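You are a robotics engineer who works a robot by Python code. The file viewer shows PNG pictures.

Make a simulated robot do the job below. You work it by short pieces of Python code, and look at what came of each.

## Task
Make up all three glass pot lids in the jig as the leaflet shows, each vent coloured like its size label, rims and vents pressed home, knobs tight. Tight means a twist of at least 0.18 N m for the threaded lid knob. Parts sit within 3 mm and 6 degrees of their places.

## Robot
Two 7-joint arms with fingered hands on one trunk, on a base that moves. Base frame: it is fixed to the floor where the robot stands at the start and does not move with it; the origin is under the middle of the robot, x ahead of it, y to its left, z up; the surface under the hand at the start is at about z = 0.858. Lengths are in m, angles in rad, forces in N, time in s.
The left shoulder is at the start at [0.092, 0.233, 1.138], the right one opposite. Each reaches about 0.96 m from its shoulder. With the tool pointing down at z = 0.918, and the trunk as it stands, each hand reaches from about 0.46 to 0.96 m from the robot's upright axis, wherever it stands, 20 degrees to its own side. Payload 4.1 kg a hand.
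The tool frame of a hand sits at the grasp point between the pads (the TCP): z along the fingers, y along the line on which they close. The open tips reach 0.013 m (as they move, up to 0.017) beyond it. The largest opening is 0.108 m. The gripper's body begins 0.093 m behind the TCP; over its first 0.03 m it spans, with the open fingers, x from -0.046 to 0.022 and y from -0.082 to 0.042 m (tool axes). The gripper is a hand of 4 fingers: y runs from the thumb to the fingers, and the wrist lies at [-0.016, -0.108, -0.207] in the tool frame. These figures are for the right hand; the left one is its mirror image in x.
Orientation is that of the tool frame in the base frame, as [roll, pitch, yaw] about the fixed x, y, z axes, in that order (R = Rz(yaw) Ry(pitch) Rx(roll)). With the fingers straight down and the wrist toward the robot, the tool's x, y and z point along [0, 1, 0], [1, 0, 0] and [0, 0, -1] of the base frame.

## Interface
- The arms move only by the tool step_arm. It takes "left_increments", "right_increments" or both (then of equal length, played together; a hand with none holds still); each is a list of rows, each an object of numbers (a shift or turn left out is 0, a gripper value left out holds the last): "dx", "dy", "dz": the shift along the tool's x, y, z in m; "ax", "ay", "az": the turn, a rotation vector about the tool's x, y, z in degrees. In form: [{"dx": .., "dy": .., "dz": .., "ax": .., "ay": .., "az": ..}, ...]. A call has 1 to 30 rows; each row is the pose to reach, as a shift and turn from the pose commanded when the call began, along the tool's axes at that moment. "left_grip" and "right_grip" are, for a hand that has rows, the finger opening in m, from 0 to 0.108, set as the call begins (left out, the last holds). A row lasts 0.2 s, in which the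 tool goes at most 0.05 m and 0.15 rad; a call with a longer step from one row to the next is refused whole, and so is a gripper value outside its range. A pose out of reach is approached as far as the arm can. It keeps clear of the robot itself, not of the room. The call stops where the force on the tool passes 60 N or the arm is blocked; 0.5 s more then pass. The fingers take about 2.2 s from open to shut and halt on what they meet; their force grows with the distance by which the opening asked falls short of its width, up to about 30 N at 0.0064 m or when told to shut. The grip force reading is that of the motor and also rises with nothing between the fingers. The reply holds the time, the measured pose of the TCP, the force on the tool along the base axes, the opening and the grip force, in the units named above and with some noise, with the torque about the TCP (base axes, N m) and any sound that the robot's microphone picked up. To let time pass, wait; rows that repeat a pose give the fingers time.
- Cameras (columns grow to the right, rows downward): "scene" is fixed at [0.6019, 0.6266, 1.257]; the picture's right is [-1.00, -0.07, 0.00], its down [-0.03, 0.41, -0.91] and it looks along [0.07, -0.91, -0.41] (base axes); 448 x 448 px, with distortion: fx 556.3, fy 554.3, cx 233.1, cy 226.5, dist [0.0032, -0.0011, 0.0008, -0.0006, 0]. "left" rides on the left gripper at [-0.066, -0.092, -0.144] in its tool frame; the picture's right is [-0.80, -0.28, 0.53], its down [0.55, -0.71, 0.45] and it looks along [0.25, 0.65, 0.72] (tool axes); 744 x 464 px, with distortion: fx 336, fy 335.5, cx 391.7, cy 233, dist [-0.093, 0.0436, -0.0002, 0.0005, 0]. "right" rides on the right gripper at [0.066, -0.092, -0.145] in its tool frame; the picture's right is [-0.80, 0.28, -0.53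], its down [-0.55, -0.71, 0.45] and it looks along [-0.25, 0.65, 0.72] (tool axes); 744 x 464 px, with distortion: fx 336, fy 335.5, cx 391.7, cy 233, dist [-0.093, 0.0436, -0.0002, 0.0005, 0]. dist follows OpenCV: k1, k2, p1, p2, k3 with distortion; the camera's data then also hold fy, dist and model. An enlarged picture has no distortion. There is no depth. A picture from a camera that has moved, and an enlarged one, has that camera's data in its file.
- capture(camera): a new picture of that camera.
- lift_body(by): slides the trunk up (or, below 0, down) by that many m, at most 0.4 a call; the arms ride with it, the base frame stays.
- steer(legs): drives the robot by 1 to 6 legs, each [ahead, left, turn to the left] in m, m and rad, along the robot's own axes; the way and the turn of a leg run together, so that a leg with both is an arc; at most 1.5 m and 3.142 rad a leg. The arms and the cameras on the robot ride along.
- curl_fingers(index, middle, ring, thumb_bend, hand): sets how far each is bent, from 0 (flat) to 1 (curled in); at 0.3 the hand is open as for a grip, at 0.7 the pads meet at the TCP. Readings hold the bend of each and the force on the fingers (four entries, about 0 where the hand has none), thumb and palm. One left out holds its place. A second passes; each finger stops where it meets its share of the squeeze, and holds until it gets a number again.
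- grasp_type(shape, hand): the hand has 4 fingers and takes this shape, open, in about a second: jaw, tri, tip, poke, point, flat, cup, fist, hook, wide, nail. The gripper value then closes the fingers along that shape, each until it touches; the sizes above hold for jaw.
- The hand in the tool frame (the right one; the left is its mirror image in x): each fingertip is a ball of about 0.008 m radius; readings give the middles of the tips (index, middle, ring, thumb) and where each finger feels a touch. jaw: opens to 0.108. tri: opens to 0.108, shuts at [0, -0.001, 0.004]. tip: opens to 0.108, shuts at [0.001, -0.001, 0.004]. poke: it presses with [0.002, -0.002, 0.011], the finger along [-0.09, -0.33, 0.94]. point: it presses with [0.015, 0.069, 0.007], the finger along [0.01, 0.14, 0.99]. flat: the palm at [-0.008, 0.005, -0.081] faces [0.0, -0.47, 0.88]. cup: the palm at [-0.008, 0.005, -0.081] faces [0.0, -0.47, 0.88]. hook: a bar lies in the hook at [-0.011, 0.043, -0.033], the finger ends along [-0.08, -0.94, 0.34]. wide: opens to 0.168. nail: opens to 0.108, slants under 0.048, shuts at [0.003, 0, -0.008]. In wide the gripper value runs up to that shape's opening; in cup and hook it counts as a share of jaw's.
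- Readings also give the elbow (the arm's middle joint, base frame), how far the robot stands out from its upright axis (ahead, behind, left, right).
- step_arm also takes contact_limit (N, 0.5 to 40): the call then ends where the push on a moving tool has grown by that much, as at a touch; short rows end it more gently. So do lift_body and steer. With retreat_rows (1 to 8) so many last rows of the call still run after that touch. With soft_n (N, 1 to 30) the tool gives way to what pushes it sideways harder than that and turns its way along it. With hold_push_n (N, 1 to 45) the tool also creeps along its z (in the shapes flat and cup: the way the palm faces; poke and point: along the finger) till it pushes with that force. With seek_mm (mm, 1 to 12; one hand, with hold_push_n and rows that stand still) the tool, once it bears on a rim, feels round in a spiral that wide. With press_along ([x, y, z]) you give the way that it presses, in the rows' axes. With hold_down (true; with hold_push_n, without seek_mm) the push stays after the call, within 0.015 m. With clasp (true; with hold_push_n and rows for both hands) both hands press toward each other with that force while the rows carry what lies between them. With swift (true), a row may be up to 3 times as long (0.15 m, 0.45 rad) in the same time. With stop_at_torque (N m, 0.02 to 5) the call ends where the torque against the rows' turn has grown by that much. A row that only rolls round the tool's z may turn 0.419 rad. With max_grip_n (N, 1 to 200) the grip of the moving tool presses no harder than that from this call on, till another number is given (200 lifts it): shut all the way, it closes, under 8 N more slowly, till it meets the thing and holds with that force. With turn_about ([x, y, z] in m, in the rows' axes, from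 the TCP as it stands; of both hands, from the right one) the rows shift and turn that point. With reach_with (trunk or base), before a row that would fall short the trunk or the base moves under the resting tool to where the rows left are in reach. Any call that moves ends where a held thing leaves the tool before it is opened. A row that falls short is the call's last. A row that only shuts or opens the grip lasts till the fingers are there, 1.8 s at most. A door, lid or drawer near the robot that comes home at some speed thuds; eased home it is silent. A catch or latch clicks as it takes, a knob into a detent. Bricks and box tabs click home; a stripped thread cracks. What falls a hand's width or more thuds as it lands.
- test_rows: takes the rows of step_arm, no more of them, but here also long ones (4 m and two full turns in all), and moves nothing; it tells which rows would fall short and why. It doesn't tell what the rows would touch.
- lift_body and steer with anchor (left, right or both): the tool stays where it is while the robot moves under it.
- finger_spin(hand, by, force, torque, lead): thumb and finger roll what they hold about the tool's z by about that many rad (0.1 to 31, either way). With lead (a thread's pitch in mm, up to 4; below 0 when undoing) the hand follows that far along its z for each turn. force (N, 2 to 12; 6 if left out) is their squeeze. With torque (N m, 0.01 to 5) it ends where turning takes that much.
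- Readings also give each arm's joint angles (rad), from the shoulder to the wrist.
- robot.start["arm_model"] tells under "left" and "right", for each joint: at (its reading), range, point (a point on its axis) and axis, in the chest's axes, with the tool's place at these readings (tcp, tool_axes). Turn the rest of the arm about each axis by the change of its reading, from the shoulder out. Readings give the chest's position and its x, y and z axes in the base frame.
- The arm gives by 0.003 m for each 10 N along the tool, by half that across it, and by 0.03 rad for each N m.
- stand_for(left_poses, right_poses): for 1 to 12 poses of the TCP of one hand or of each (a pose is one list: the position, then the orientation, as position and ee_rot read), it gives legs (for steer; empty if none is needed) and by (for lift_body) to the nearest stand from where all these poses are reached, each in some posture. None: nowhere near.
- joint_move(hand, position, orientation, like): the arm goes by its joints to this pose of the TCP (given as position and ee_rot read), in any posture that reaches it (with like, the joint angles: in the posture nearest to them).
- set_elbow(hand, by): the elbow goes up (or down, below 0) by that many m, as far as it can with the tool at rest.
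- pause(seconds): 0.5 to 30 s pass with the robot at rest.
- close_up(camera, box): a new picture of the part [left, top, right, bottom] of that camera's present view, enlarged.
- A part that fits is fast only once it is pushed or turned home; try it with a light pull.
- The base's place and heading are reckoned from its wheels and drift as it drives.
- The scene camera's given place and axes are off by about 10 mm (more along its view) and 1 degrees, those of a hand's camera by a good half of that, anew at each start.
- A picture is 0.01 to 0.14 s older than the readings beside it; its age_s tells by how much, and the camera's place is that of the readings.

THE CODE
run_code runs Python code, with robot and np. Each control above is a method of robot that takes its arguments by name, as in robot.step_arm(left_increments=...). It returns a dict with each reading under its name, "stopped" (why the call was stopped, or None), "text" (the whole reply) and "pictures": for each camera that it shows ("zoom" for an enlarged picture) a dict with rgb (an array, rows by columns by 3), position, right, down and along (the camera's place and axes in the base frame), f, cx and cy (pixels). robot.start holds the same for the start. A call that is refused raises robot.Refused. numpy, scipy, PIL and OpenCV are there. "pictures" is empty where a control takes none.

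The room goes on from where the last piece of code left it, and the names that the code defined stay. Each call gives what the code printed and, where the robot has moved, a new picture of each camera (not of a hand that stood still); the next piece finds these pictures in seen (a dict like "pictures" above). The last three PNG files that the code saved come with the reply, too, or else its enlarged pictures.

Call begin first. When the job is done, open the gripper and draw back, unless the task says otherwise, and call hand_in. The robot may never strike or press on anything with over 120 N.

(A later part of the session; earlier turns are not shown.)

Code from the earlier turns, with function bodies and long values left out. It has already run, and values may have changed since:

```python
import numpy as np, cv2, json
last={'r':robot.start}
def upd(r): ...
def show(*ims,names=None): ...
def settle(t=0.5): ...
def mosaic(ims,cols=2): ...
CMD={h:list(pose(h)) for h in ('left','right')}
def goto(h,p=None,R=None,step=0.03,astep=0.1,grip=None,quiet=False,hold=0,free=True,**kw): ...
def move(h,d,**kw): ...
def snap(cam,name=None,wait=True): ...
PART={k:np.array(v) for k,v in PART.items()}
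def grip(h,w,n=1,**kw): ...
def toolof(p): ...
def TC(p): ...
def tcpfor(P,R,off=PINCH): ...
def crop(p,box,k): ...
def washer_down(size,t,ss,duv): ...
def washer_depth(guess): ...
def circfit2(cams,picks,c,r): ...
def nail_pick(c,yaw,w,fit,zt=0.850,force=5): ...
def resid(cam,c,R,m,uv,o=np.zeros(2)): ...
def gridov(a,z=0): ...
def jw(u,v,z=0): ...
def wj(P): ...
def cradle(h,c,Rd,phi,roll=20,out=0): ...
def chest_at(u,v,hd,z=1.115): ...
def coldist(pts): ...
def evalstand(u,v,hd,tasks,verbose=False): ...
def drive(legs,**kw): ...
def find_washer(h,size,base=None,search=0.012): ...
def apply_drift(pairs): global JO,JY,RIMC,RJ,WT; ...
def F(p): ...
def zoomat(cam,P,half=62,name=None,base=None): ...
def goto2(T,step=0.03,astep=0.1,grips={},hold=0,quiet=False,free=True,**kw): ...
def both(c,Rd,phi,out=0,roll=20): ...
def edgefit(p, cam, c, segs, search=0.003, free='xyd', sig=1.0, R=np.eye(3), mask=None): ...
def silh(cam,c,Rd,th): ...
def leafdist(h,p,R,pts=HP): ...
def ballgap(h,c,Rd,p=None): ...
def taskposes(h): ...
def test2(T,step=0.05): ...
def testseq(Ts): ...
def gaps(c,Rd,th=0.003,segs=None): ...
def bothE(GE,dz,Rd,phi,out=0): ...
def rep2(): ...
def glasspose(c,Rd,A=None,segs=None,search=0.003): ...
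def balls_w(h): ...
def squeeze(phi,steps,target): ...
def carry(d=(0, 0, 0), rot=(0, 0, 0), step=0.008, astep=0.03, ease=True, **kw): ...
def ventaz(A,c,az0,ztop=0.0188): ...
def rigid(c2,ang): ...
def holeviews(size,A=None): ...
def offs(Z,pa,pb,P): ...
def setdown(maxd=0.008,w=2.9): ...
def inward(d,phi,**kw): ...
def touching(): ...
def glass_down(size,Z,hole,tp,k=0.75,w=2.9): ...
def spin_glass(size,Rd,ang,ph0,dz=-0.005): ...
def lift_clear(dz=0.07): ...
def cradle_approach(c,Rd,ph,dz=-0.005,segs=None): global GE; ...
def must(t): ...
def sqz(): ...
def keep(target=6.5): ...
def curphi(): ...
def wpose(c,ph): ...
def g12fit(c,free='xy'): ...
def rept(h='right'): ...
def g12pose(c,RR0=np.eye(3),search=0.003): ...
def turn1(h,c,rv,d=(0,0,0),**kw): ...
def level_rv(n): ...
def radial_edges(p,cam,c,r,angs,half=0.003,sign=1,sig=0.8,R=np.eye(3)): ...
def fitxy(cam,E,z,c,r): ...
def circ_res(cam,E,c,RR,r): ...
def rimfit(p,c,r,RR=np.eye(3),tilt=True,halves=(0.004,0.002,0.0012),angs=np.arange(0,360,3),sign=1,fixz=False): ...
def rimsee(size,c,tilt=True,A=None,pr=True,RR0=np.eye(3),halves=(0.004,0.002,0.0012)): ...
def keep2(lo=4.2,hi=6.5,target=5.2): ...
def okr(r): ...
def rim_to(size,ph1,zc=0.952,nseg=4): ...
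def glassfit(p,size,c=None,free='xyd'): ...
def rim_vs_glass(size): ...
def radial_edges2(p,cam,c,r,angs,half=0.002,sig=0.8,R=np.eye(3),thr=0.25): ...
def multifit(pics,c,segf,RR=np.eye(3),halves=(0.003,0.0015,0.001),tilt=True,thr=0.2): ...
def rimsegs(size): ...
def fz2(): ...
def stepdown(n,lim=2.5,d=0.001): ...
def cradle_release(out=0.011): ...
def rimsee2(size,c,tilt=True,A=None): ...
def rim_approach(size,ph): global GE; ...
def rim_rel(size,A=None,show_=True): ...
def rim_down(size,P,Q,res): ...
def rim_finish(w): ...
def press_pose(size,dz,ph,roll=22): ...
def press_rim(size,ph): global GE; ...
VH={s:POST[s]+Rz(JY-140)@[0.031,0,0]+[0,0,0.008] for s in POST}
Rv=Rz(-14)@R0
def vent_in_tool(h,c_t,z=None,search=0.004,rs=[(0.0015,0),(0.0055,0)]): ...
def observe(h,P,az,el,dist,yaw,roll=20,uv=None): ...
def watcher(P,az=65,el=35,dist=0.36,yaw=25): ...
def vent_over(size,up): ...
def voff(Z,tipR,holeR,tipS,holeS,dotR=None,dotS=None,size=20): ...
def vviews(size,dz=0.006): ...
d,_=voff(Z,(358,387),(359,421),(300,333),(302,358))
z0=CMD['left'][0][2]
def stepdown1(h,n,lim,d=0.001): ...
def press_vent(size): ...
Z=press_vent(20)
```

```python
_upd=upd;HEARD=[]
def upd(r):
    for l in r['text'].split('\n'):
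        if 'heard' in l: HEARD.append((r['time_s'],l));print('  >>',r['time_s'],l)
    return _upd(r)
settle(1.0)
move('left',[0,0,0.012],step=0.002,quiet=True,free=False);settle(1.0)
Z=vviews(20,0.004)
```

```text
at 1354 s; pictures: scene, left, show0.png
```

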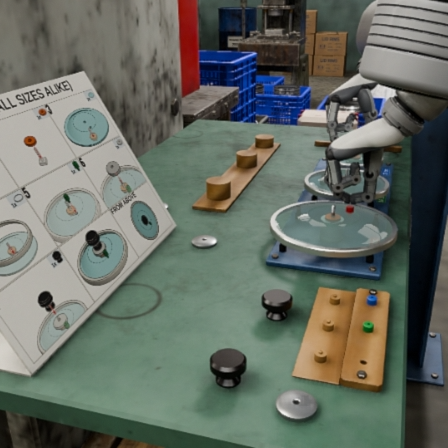

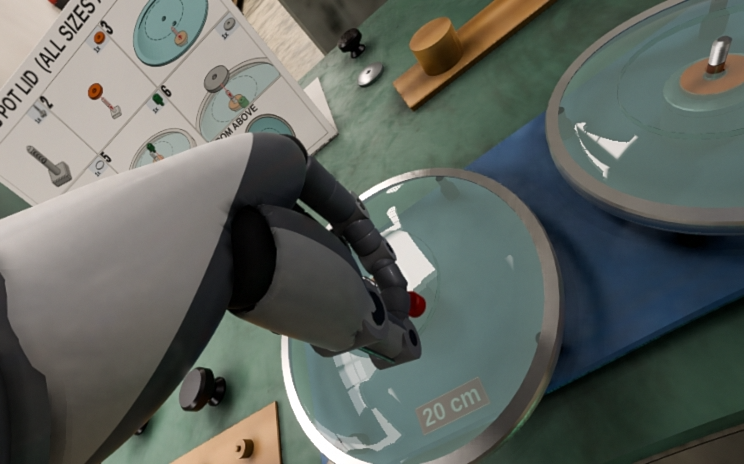

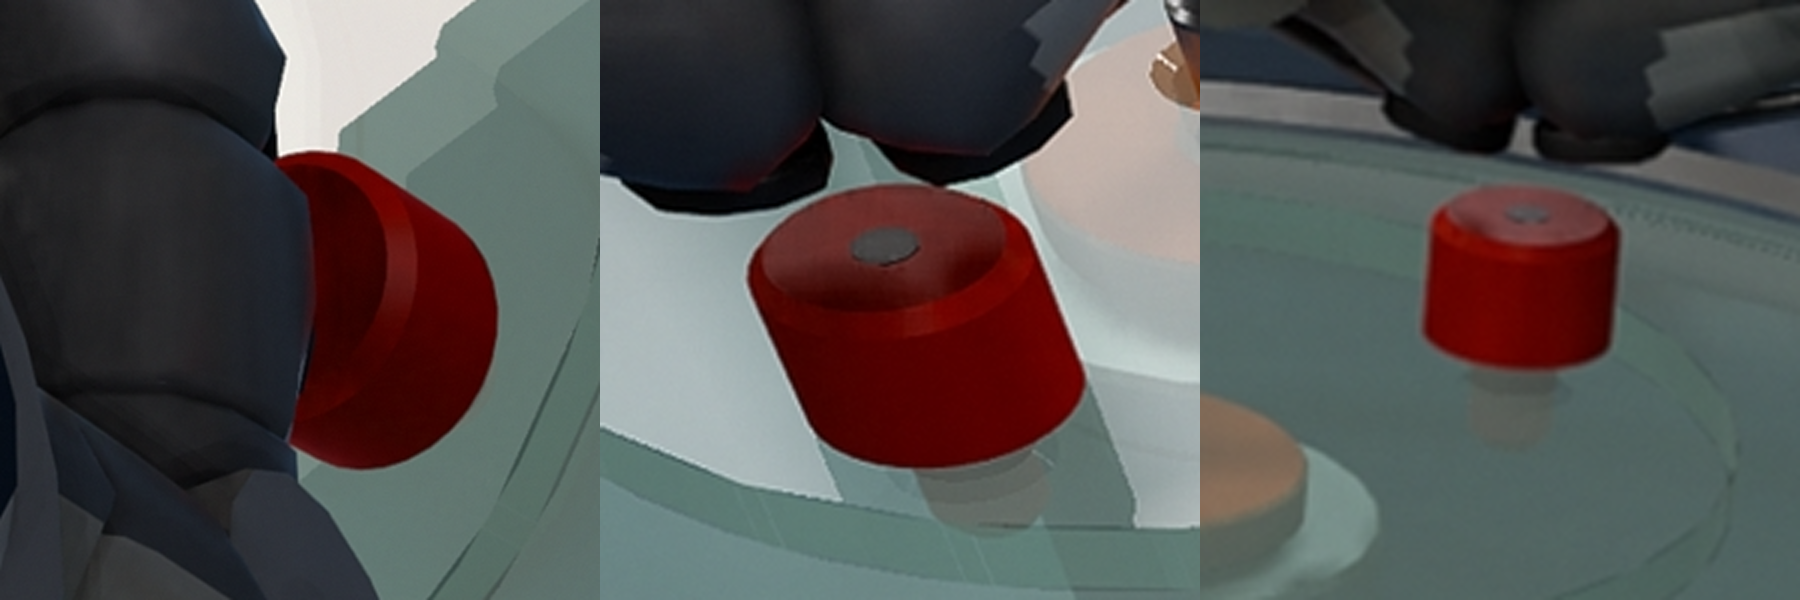

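```python
def pull_vent(size,zg):
    grip('left',0.024,n=5);settle()
    p=CMD['left'][0].copy();p[2]=zg+0.002;goto('left',p,step=0.003,quiet=True,free=False);stepdown1('left',5,0.6,0.0007)
    grip('left',0.0,n=6,max_grip_n=6);settle(0.6);rept('left');Z0=vviews(size,0.004);fs=[]
    for k in range(5):
        move('left',[0,0,0.0006],quiet=True,free=False);settle(1.0);f=last['r']['left_mean force'][2];fs.append(f)
        if f<-1.0: break
    print('pull',fs);Z1=vviews(size,0.004);show(mosaic(Z0[1:]+Z1[1:],2))
    move('left',[0,0,-0.0006*min(len(fs),3)],quiet=True,free=False)
pull_vent(20,0.9050)
```

```text
0.9063 [0.35, -0.24, 1.09]
  F [-0.66, 0.2, 0.44] w 0.0081 gf 5.9 ff [4.9, 0.0, 0.0, 0.0, 5.4, 0.1]
     index tip [-2.5 11.8 -8.8] touch [-2.6  6.4 -7.3] rel [-0.1 -5.4  1.5]
     thumb tip [ -2.3 -11.3  -9.2] touch [-1.5 -6.  -7. ] rel [0.8 5.3 2.2]
pull [0.25, 2.11, 0.58, 0.33, 0.57]
at 1373 s; pictures: scene, left, show0.png
```

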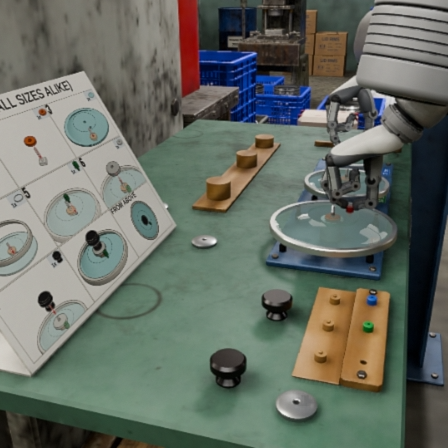

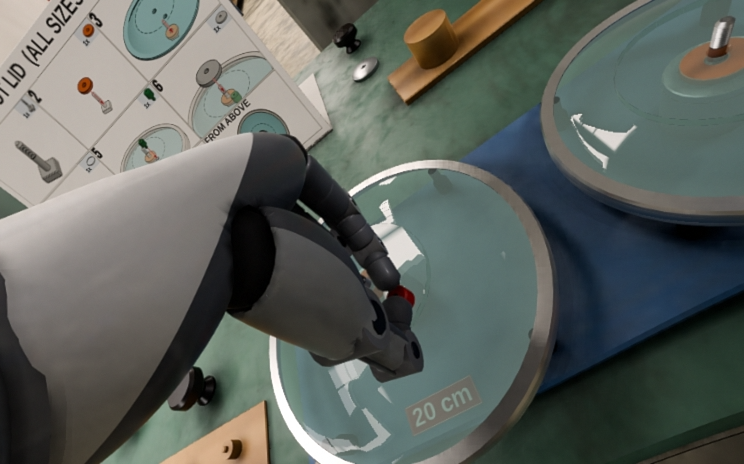

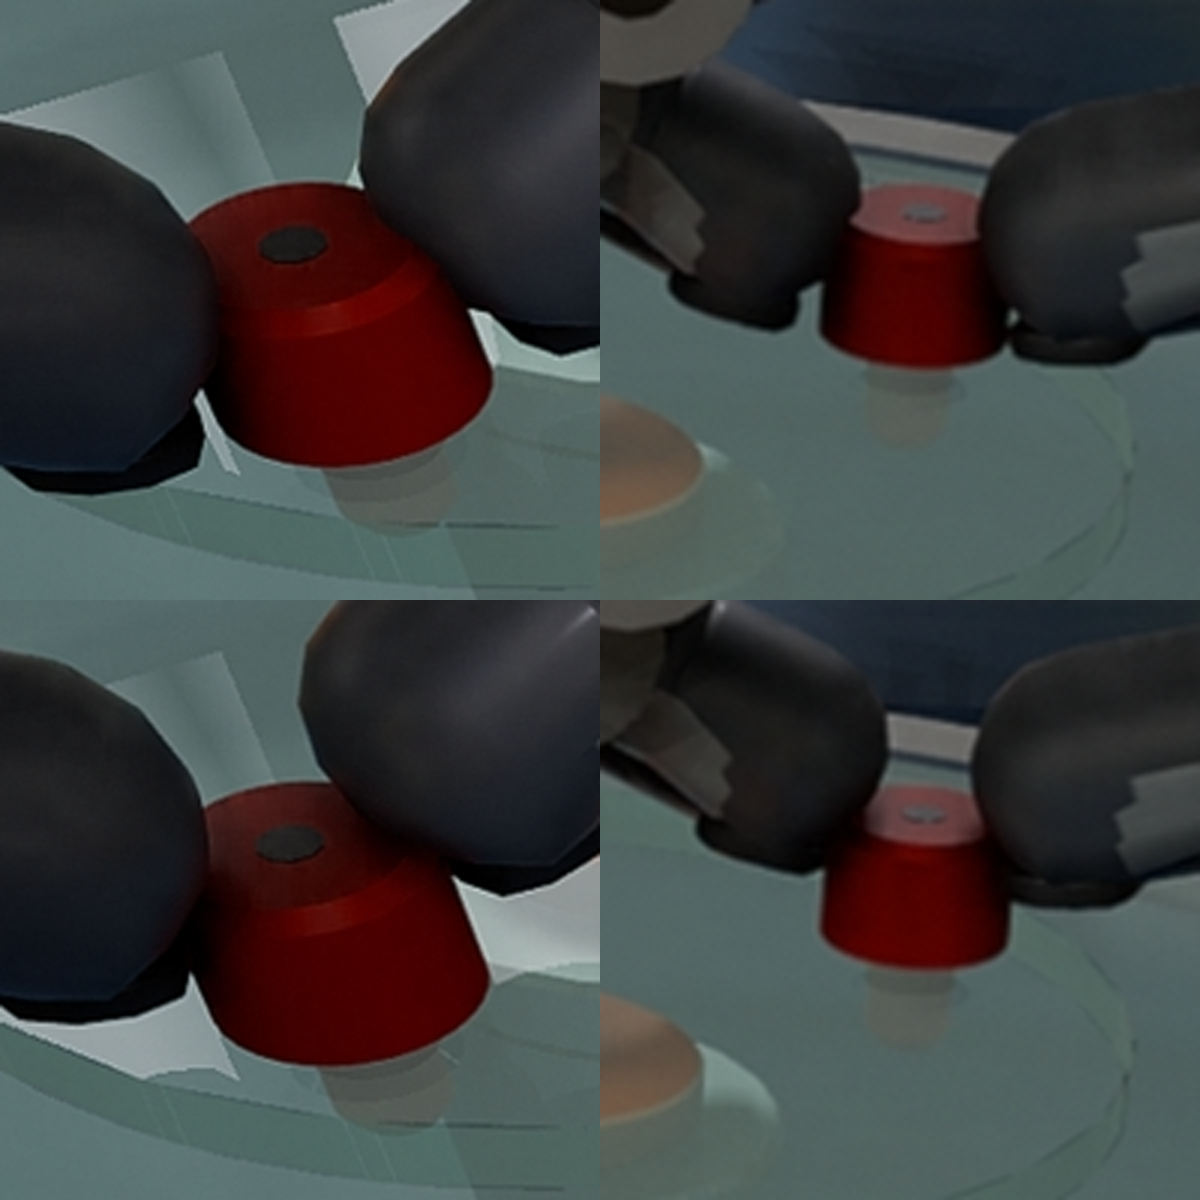

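```python
def pull_vent(size,zg,gn=4):
    grip('left',0.024,n=5);grip('left',0.024,n=1);settle()
    p=CMD['left'][0].copy();p[2]=zg+0.002;goto('left',p,step=0.003,quiet=True,free=False);stepdown1('left',6,2.0,0.0007)
    grip('left',0.0,n=6,max_grip_n=gn);settle(0.6);rept('left');Z0=vviews(size,0.004);fs=[]
    for k in range(6):
        move('left',[0,0,0.0006],quiet=True,free=False);settle(1.0);f=last['r']['left_mean force'][2];fs.append(f)
        if f<-1.0: break
    print('pull',fs);rept('left');Z1=vviews(size,0.004);show(mosaic(Z0[1:]+Z1[1:],2))
pull_vent(20,0.9045)
```

```text
0.9058 [-0.11, 0.04, 0.24]
   0.9051 [-0.34, -0.05, 0.04]
   0.9044 [-0.24, 0.46, 1.2]
   0.9037 [-0.09, -0.81, 2.39]
  F [0.0, 0.92, 2.21] w 0.0089 gf 4.1 ff [4.6, 0.0, 0.1, 0.0, 4.2, 0.0]
     index tip [-2.5 13.2 -8.2] touch [-4.6  7.5 -5.2] rel [-2.1 -5.7  3. ]
     thumb tip [ -2.3 -12.1  -9. ] touch [-2.3 -5.6 -7.2] rel [0.  6.5 1.8]
pull [2.22, 0.29, 0.16, -0.29, -1.26]
  F [-0.09, 0.42, -1.26] w 0.0083 gf 3.8 ff [2.4, 0.0, 0.0, 0.0, 2.6, 0.0]
     index tip [-2.5 13.2 -8.2] touch [-3.2  6.8 -5.8] rel [-0.7 -6.4  2.4]
     thumb tip [ -1.7 -12.3  -8.2] touch [-2.4 -4.6 -6.2] rel [-0.7  7.7  2. ]
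at 1392 s; pictures: scene, left, show0.png
```

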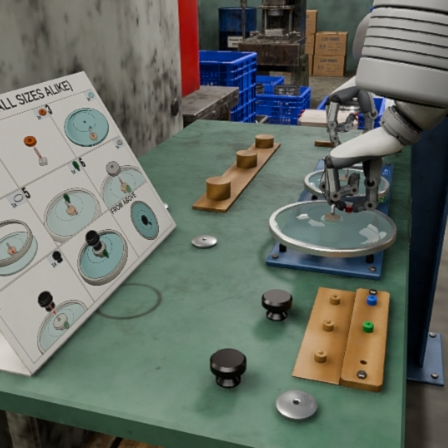

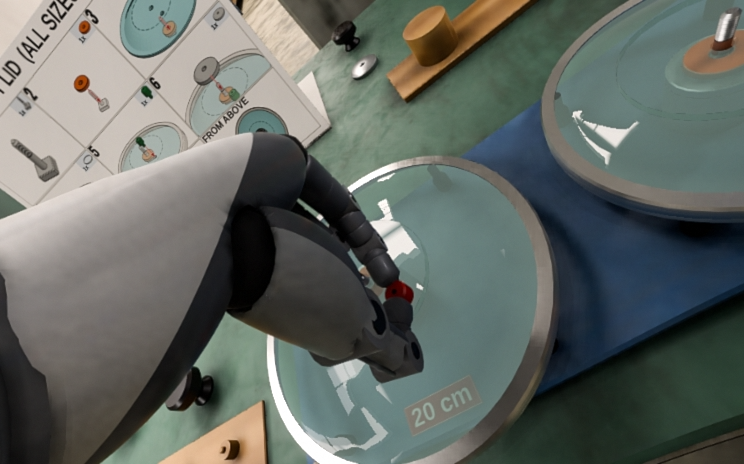

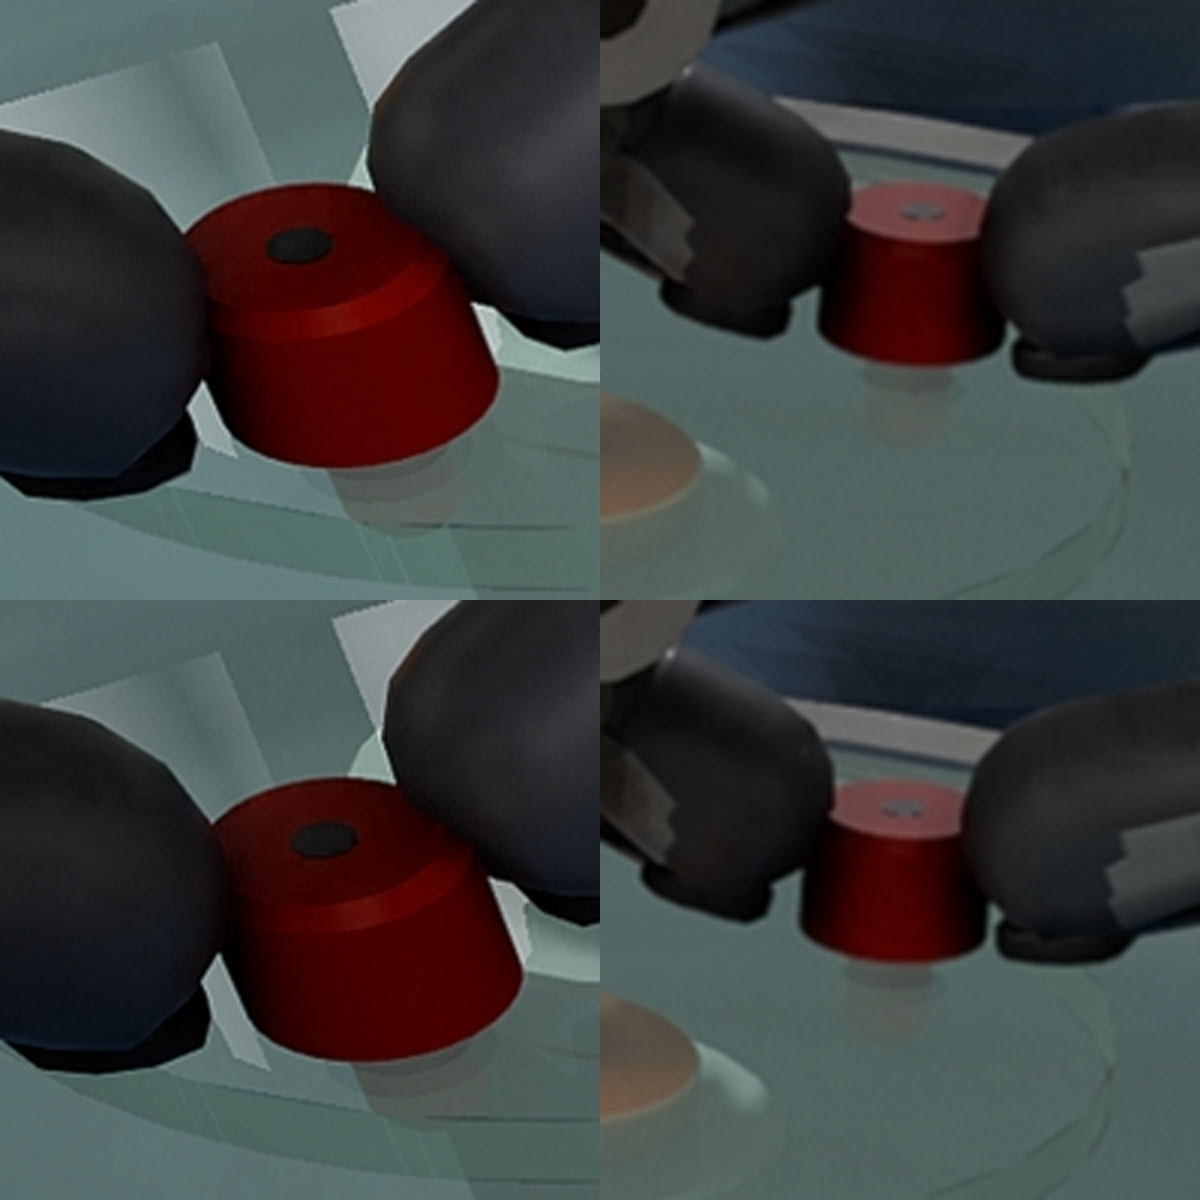

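```python
move('left',[0,0,-0.0012],quiet=True,free=False)
grip('left',0.024,n=5);grip('left',0.024,n=1);settle();rept('left')
move('left',[0,0,0.05],step=0.008,quiet=True)
def pick_vent(name):
    c=np.r_[PART[name][:2],0.8686];NM=np.array([-0.0015,0.0014,0])
    hi=(tcpfor(c+[0,0,0.085],Rv,NM),Rv)
    must(testseq([{'left':hi},{'left':(tcpfor(c+[0,0,-0.008],Rv,NM),Rv)}]))
    okr(goto('left',*hi,quiet=True));okr(goto('left',tcpfor(c+[0,0,0.012],Rv,NM),Rv,step=0.015,quiet=True))
    b=snap('left');z=zoomat('left',c+[0,0,0.006],62,base=b);P,Rr=toolof(z)
    ct,_=vent_in_tool('left',Rr.T@(c-P),z,search=0.005);d=ct-NM;d[2]=0;assert np.linalg.norm(d)<0.007
    move('left',CMD['left'][1]@d,quiet=True)
    okr(move('left',[0,0,-0.014],step=0.003,quiet=True,contact_limit=3))
    ct,z1=vent_in_tool('left',NM+[0,0,CMD['left'][0][2]-0.8686],rs=[(0.0015,0)],search=0.002);d=ct-NM;d[2]=0;assert np.linalg.norm(d)<0.002
    move('left',CMD['left'][1]@d+[0,0,0.8632-CMD['left'][0][2]],quiet=True,free=False,step=0.002)
    stepdown1('left',6,1.3,0.0007)
    grip('left',0.0,n=6,max_grip_n=4);settle(0.6);rept('left')
    move('left',[0,0,0.004],step=0.001,quiet=True,free=False);settle(1.0);rept('left')
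    assert last['r']['left_gripper_width']>0.006
    move('left',[0,0,0.011],step=0.002,quiet=True,free=False);settle(0.5)
    s1=zoomat('scene',c+[0,0,0.008],38);ct,z1=vent_in_tool('left',np.array([-0.0015,0.001,-0.0075]),rs=[(0.0015,0)],search=0.003)
    show(mosaic([crop(z1,(222,81,522,381),2),crop(s1,(124,124,324,324),3)]))
pick_vent('green')
```

```text
F [-0.09, -0.39, 0.35] w 0.0255 gf 0.1 ff [0.2, 0.1, 0.0, 0.1, 0.1, 0.0]
(6, 'every row is in reach')
  vent in tool [-0.5  -0.67 12.25] 1.07
  vent in tool [-2.51  1.7  -1.87] 1.22
   0.8625 [-0.01, -0.06, -0.05]
   0.8618 [0.08, 0.4, -0.18]
   0.8611 [-0.19, 0.16, 0.09]
   0.8604 [0.53, -0.01, 1.95]
  F [1.05, 0.22, 2.28] w 0.0068 gf 4.1 ff [6.4, 0.0, 0.0, 0.0, 4.5, 0.0]
     index tip [-2.6 11.9 -7.3] touch [-4.2  7.7 -3.3] rel [-1.6 -4.2  4. ]
     thumb tip [ -2.  -12.3  -8.1] touch [-1.9 -5.8 -7.2] rel [0.1 6.5 0.9]
  F [0.03, -0.01, -0.42] w 0.0067 gf 3.0 ff [3.6, 0.1, 0.0, 0.0, 3.6, 0.0]
     index tip [-2.7 12.9 -6.9] touch [-3.2  7.  -6.2] rel [-0.5 -5.9  0.7]
     thumb tip [ -2.  -12.1  -8.9] touch [-2.4 -4.9 -7. ] rel [-0.4  7.2  1.9]
  vent in tool [-1.44  2.21 -7.5 ] 0.98
at 1417 s; pictures: scene, left, show0.png
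```

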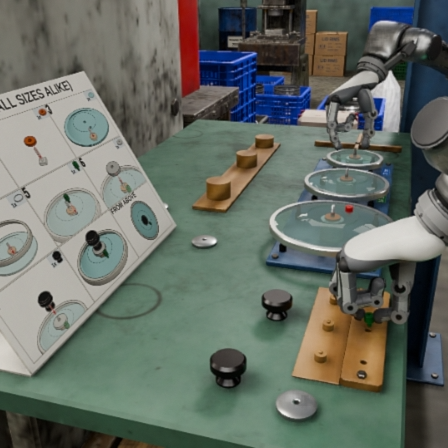

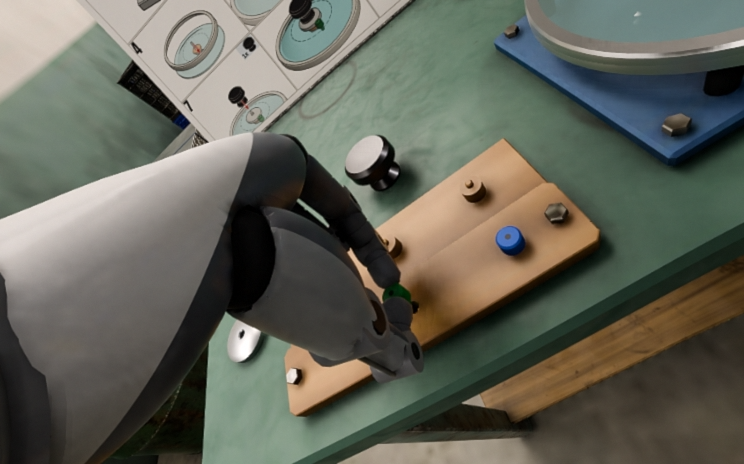

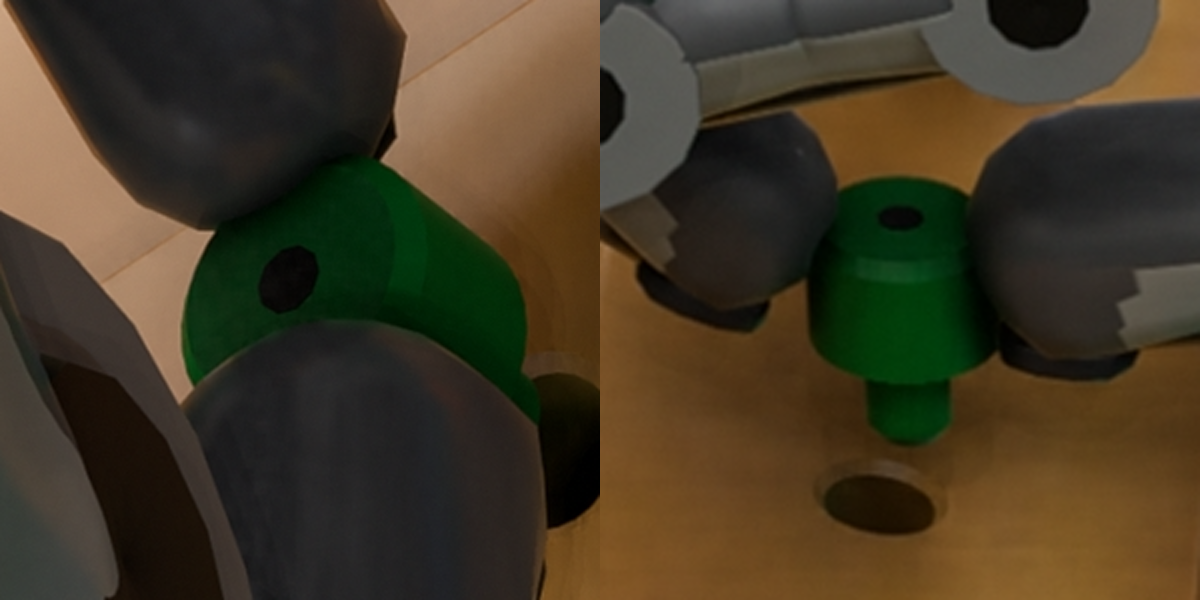

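```python
move('left',[0,0,0.085],step=0.012,quiet=True)
watcher(VH[16],az=62,yaw=20)
must(testseq([{'left':vent_over(16,0.06)},{'left':vent_over(16,-0.008)}]))
okr(goto('left',*vent_over(16,0.06),step=0.02,quiet=True));okr(goto('left',*vent_over(16,0.007),step=0.006))
Z=vviews(16,0.010);rept('left')
```

```text
watch from [ 0.3599 -0.691   0.945 ] 0.143
(3, 'every row is in reach')
(8, 'every row is in reach')
left t 1429.7 pos [0.4092, -0.4467, 0.916] rpy [180.   0.  76.] F [0.1, -0.1, 0.4] T [-0.02, -0.02, -0.03] w 0.0067 gf 2.8 ff [3.2, 0.0, 0.0, 0.1, 3.3, 0.1] stop None
  F [0.04, 0.08, 0.23] w 0.0067 gf 2.6 ff [3.0, 0.0, 0.1, 0.1, 3.4, 0.0]
     index tip [-3.6 11.4 -6.8] touch [-3.2  6.8 -4.8] rel [ 0.4 -4.6  2. ]
     thumb tip [ -2.  -12.1  -8.9] touch [-2.1 -4.5 -7. ] rel [-0.1  7.6  1.9]
at 1430 s; pictures: scene, right, left, show0.png
```

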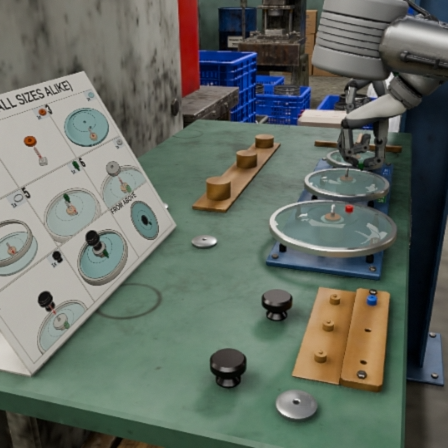

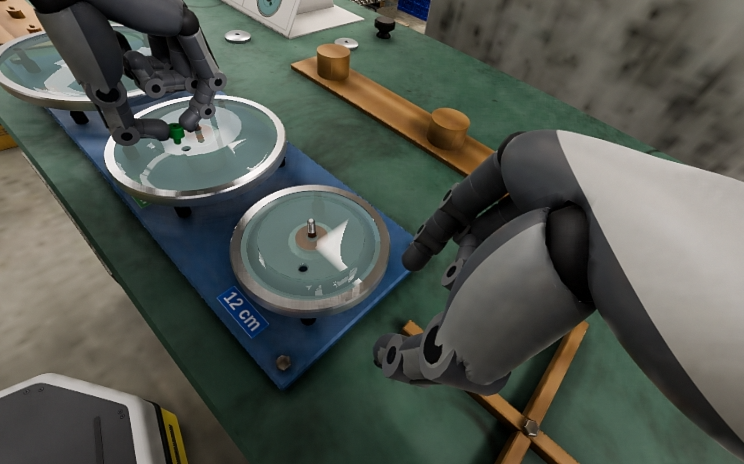

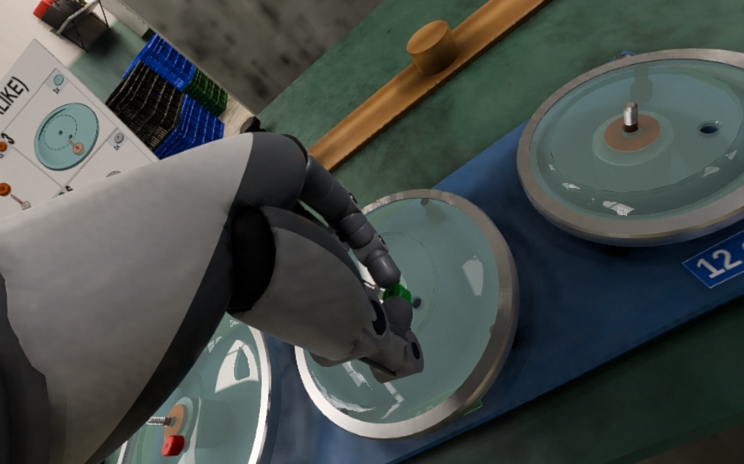

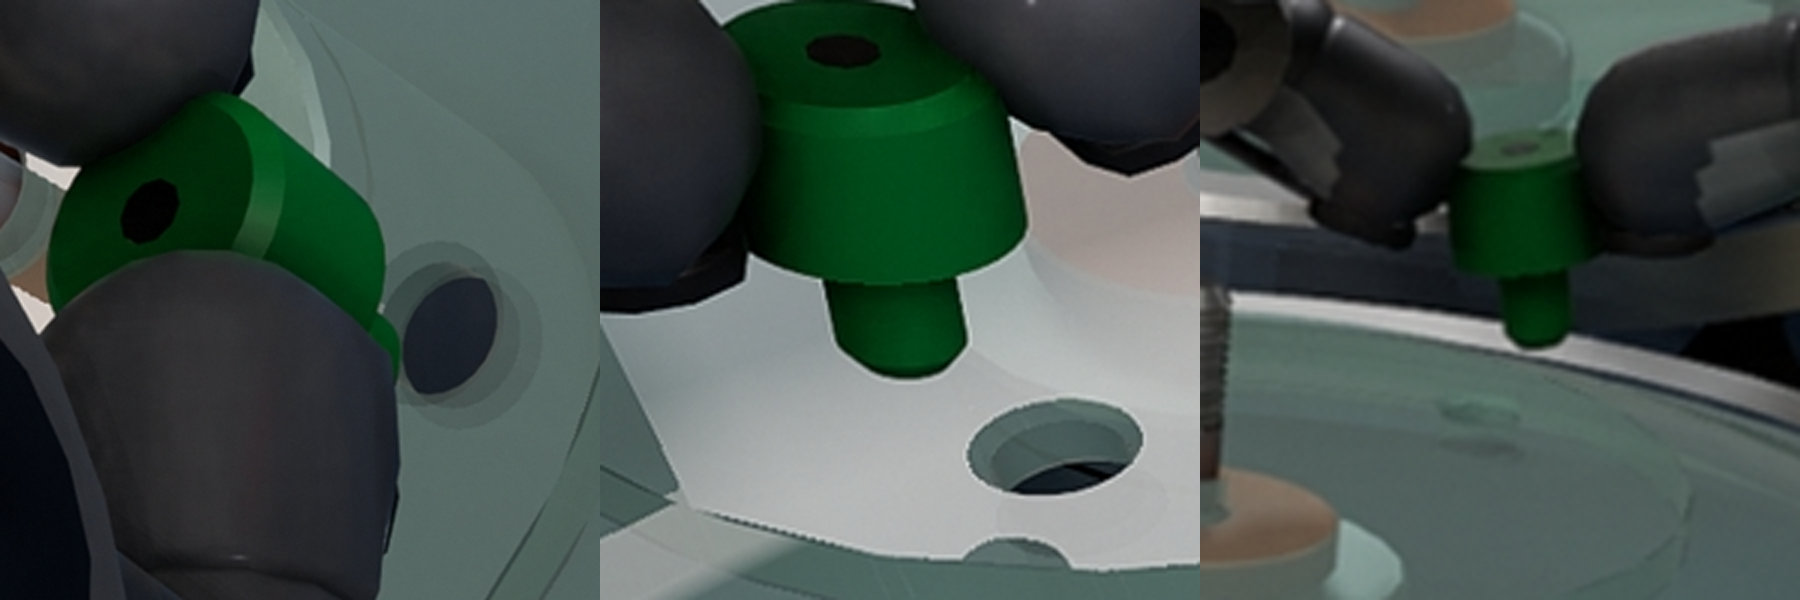

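```python
d,n=voff(Z,(305,358),(455,446),(337,340),(280,408),(243,51),(320,150),size=16)
tipw=CMD['left'][0]+CMD['left'][1]@np.array([-0.0018,-0.001,0.009])
rv=level_rv(n);print(rv);rv=rv*min(1,7/np.linalg.norm(rv))
VH[16]=VH[16]+[0.002,0,0]
turn1('left',tipw,rv,d=[-d[0],-d[1],0.003-d[2]],step=0.002)
Z=vviews(16,0.006);rept('left')
```

```text
d [-3.88  2.49  6.79] res [ 0.12 -0.11  0.13  0.06]
  d [ 2.95 -0.48 16.45] res [-0.16  0.15 -0.17 -0.08]
  tilt [10.1 -1.7] len 0.01672169726308177
[ -1.6637 -10.1495   0.    ]
  F [0.15, -0.51, 0.08] w 0.0067 gf 2.9 ff [3.1, 0.0, 0.1, 0.0, 3.3, 0.1]
     index tip [-3.6 11.4 -6.8] touch [-3.6  7.2 -5.5] rel [ 0.  -4.2  1.3]
     thumb tip [ -2.  -12.1  -8.9] touch [-2.5 -4.8 -6.6] rel [-0.5  7.3  2.3]
at 1432 s; pictures: scene, left, show0.png
```

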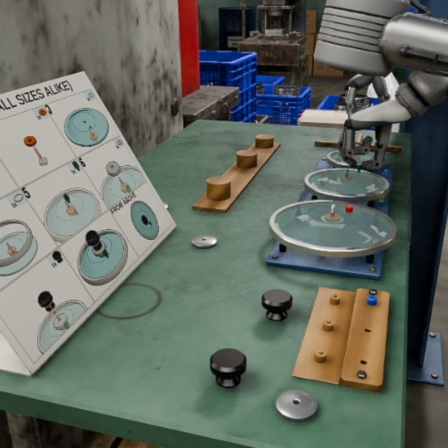

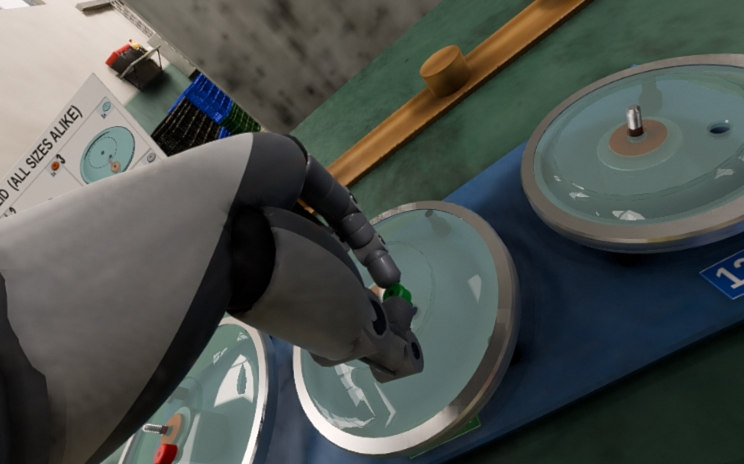

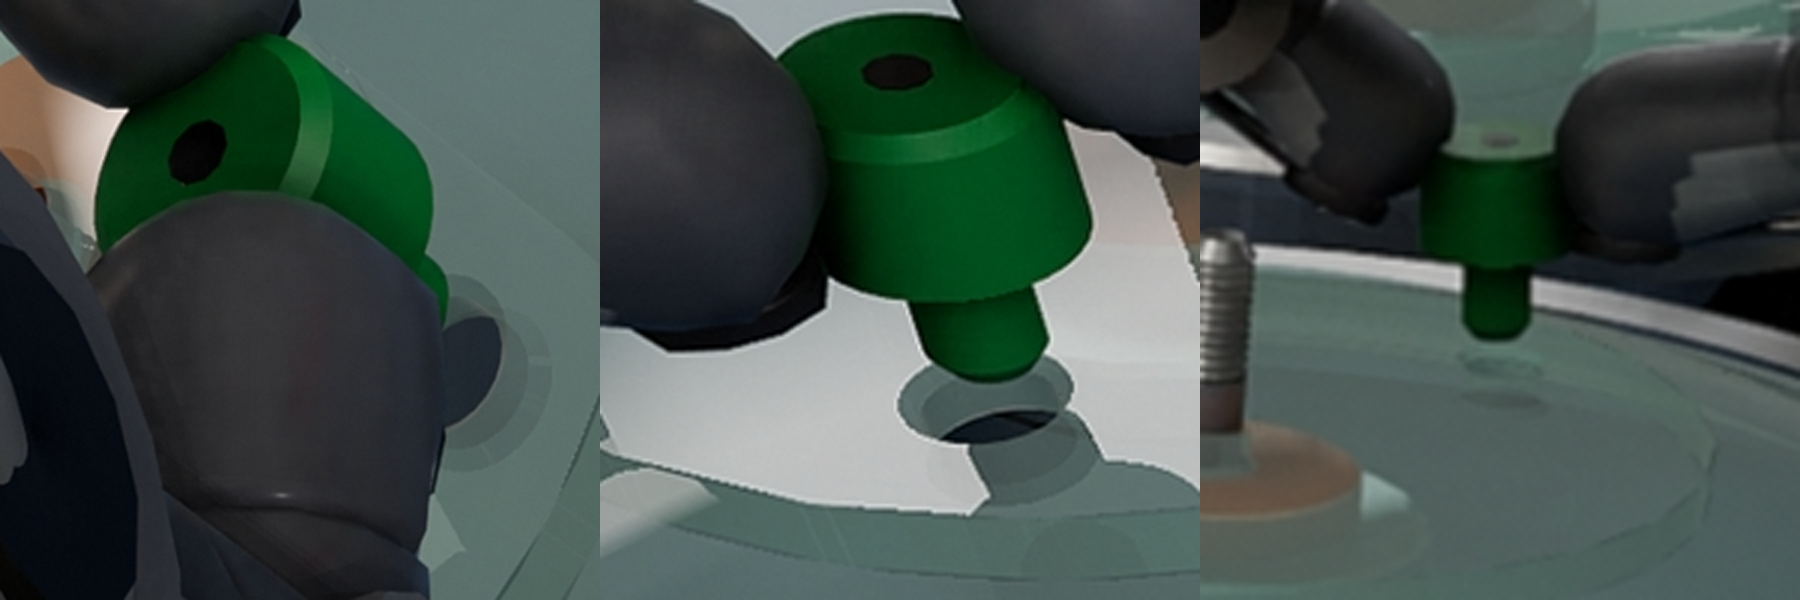

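```python
d,n=voff(Z,(390,359),(386,397),(297,332),(297,363),(297,72),(299,140),size=16)
assert np.linalg.norm(d[:2])<0.002
move('left',[-d[0],-d[1],0],step=0.001,quiet=True,free=False);z0=CMD['left'][0][2]
r=move('left',[0,0,-d[2]-0.009],step=0.001,free=False,contact_limit=2.0);settle(1.0);print('down',z0-CMD['left'][0][2]);rept('left')
Z=vviews(16,0.004)
```

```text
d [ 0.24 -0.96  2.48] res [-0.15  0.15 -0.17 -0.08]
  d [ 1.17 -0.61 16.52] res [ 0. -0.  0.  0.]
  tilt [ 4.1 -2.1] len 0.016576654609566192
left t 1435.6 pos [0.412, -0.4477, 0.9011] rpy [173.1  -0.5  75.9] F [-0.1, 0.2, 2.8] T [0.02, -0.01, -0.01] w 0.007 gf 3.2 ff [3.9, 0.0, 0.0, 0.0, 4.2, 0.1] stop None
down 0.01148306579581726
  F [-0.35, 0.28, 1.89] w 0.007 gf 2.9 ff [4.0, 0.0, 0.0, 0.1, 4.1, 0.1]
     index tip [-3.6 11.4 -6.8] touch [-2.3  7.7 -5.7] rel [ 1.3 -3.7  1.1]
     thumb tip [ -2.  -12.1  -8.9] touch [-1.6 -5.5 -7.9] rel [0.4 6.6 1. ]
at 1437 s; pictures: scene, left, show0.png
```

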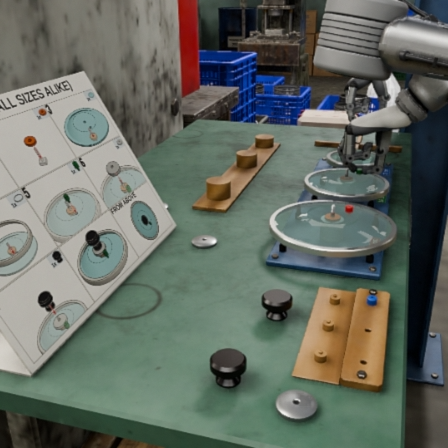

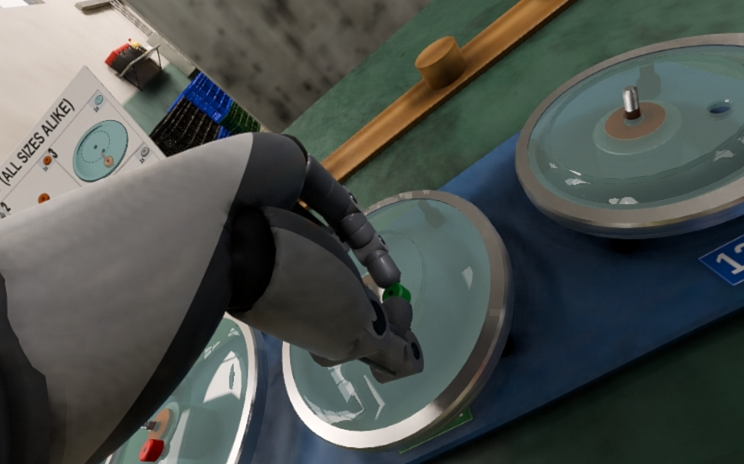

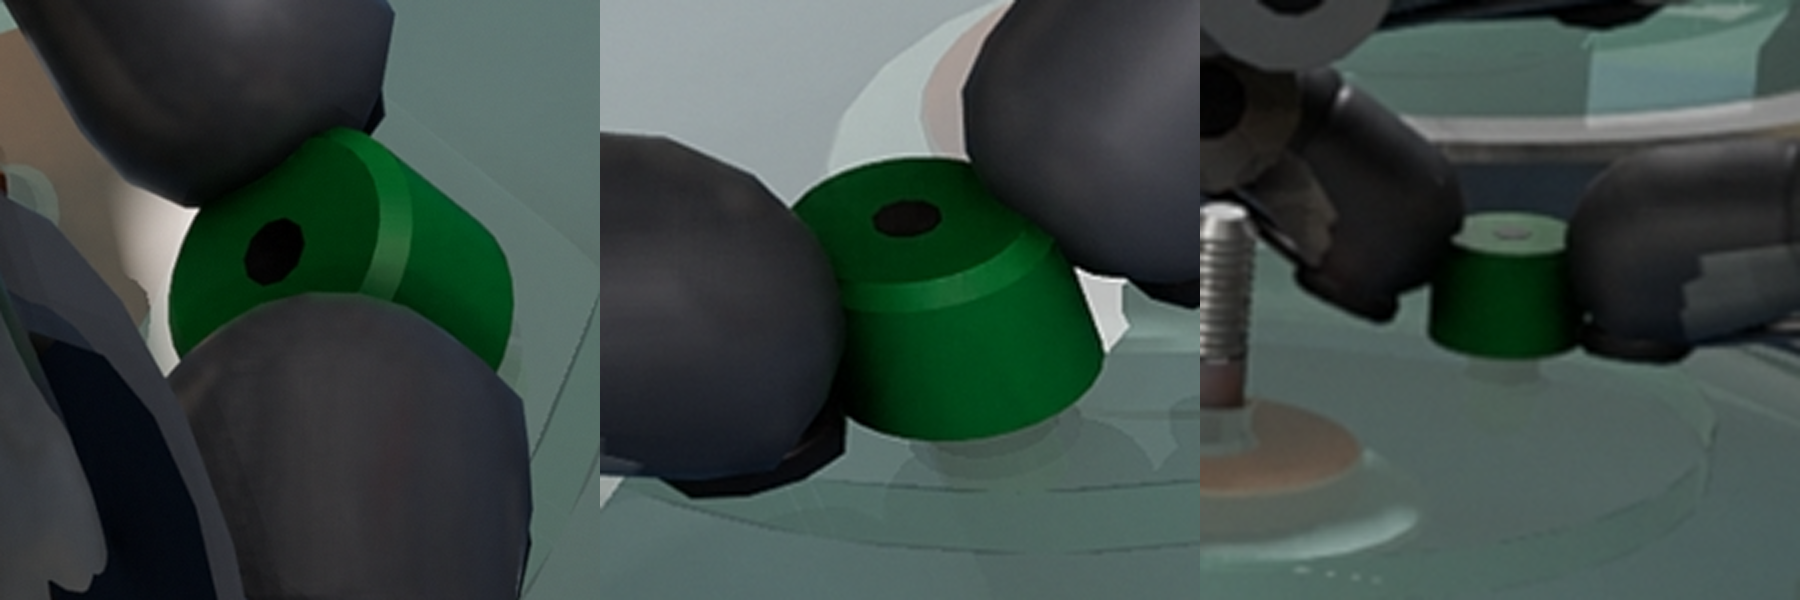

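```python
def press_vent(size):
    top=CMD['left'][0]+CMD['left'][1]@np.array([-0.0018,0,-0.0075])
    grip('left',0.024,n=4);grip('left',0.024,n=1)
    move('left',[0,0,0.016],step=0.003,quiet=True)
    p0=top-Rv@np.array([-0.0018,0,-0.0075])
    goto('left',p0+[0,0,0.018],Rv,astep=0.04,quiet=True)
    grip('left',0.0,n=5,max_grip_n=8);settle()
    goto('left',p0+[0,0,0.0115],step=0.002,quiet=True)
    stepdown1('left',14,10);settle(1.0)
    move('left',[0,0,0.012],step=0.002,quiet=True,free=False);settle(0.5)
    return p0
p0=press_vent(16)
pull_vent(16,p0[2]-0.0005);print(HEARD)
```

```text
0.9104 [0.33, -0.33, 0.16]
  >> 1447.7 heard: snap
  ! ['heard: snap']
   0.9094 [0.78, 0.07, 3.15]
   0.9084 [1.03, 0.62, 4.2]
   0.9074 [0.8, 0.44, 4.24]
   0.9064 [1.6, -0.85, 6.13]
   0.9054 [-0.4, -0.73, 8.22]
   0.9044 [1.44, -0.14, 11.16]
   0.9007 [0.14, -0.58, 1.4]
   0.9 [0.84, 0.62, 3.01]
  F [-0.58, 0.05, 0.27] w 0.0107 gf 4.1 ff [3.3, 0.0, 0.0, 0.1, 3.6, 0.0]
     index tip [-2.8 11.9 -8.3] touch [-3.1  6.1 -7.4] rel [-0.3 -5.8  0.9]
     thumb tip [ -1.1 -13.3  -8.8] touch [-1.8 -5.6 -8.5] rel [-0.7  7.7  0.3]
pull [-0.01, -0.02, -1.05]
  F [1.23, 0.95, -1.05] w 0.0104 gf 4.0 ff [2.7, 0.0, 0.0, 0.0, 1.7, 0.0]
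     index tip [-2.8 11.9 -8.3] touch [-2.   6.  -6.9] rel [ 0.8 -5.9  1.4]
     thumb tip [ -1.1 -13.3  -8.8] touch [-1.9 -5.8 -7.4] rel [-0.8  7.5  1.4]
[(1447.7, 'heard: snap')]
at 1473 s; pictures: scene, left, show0.png
```

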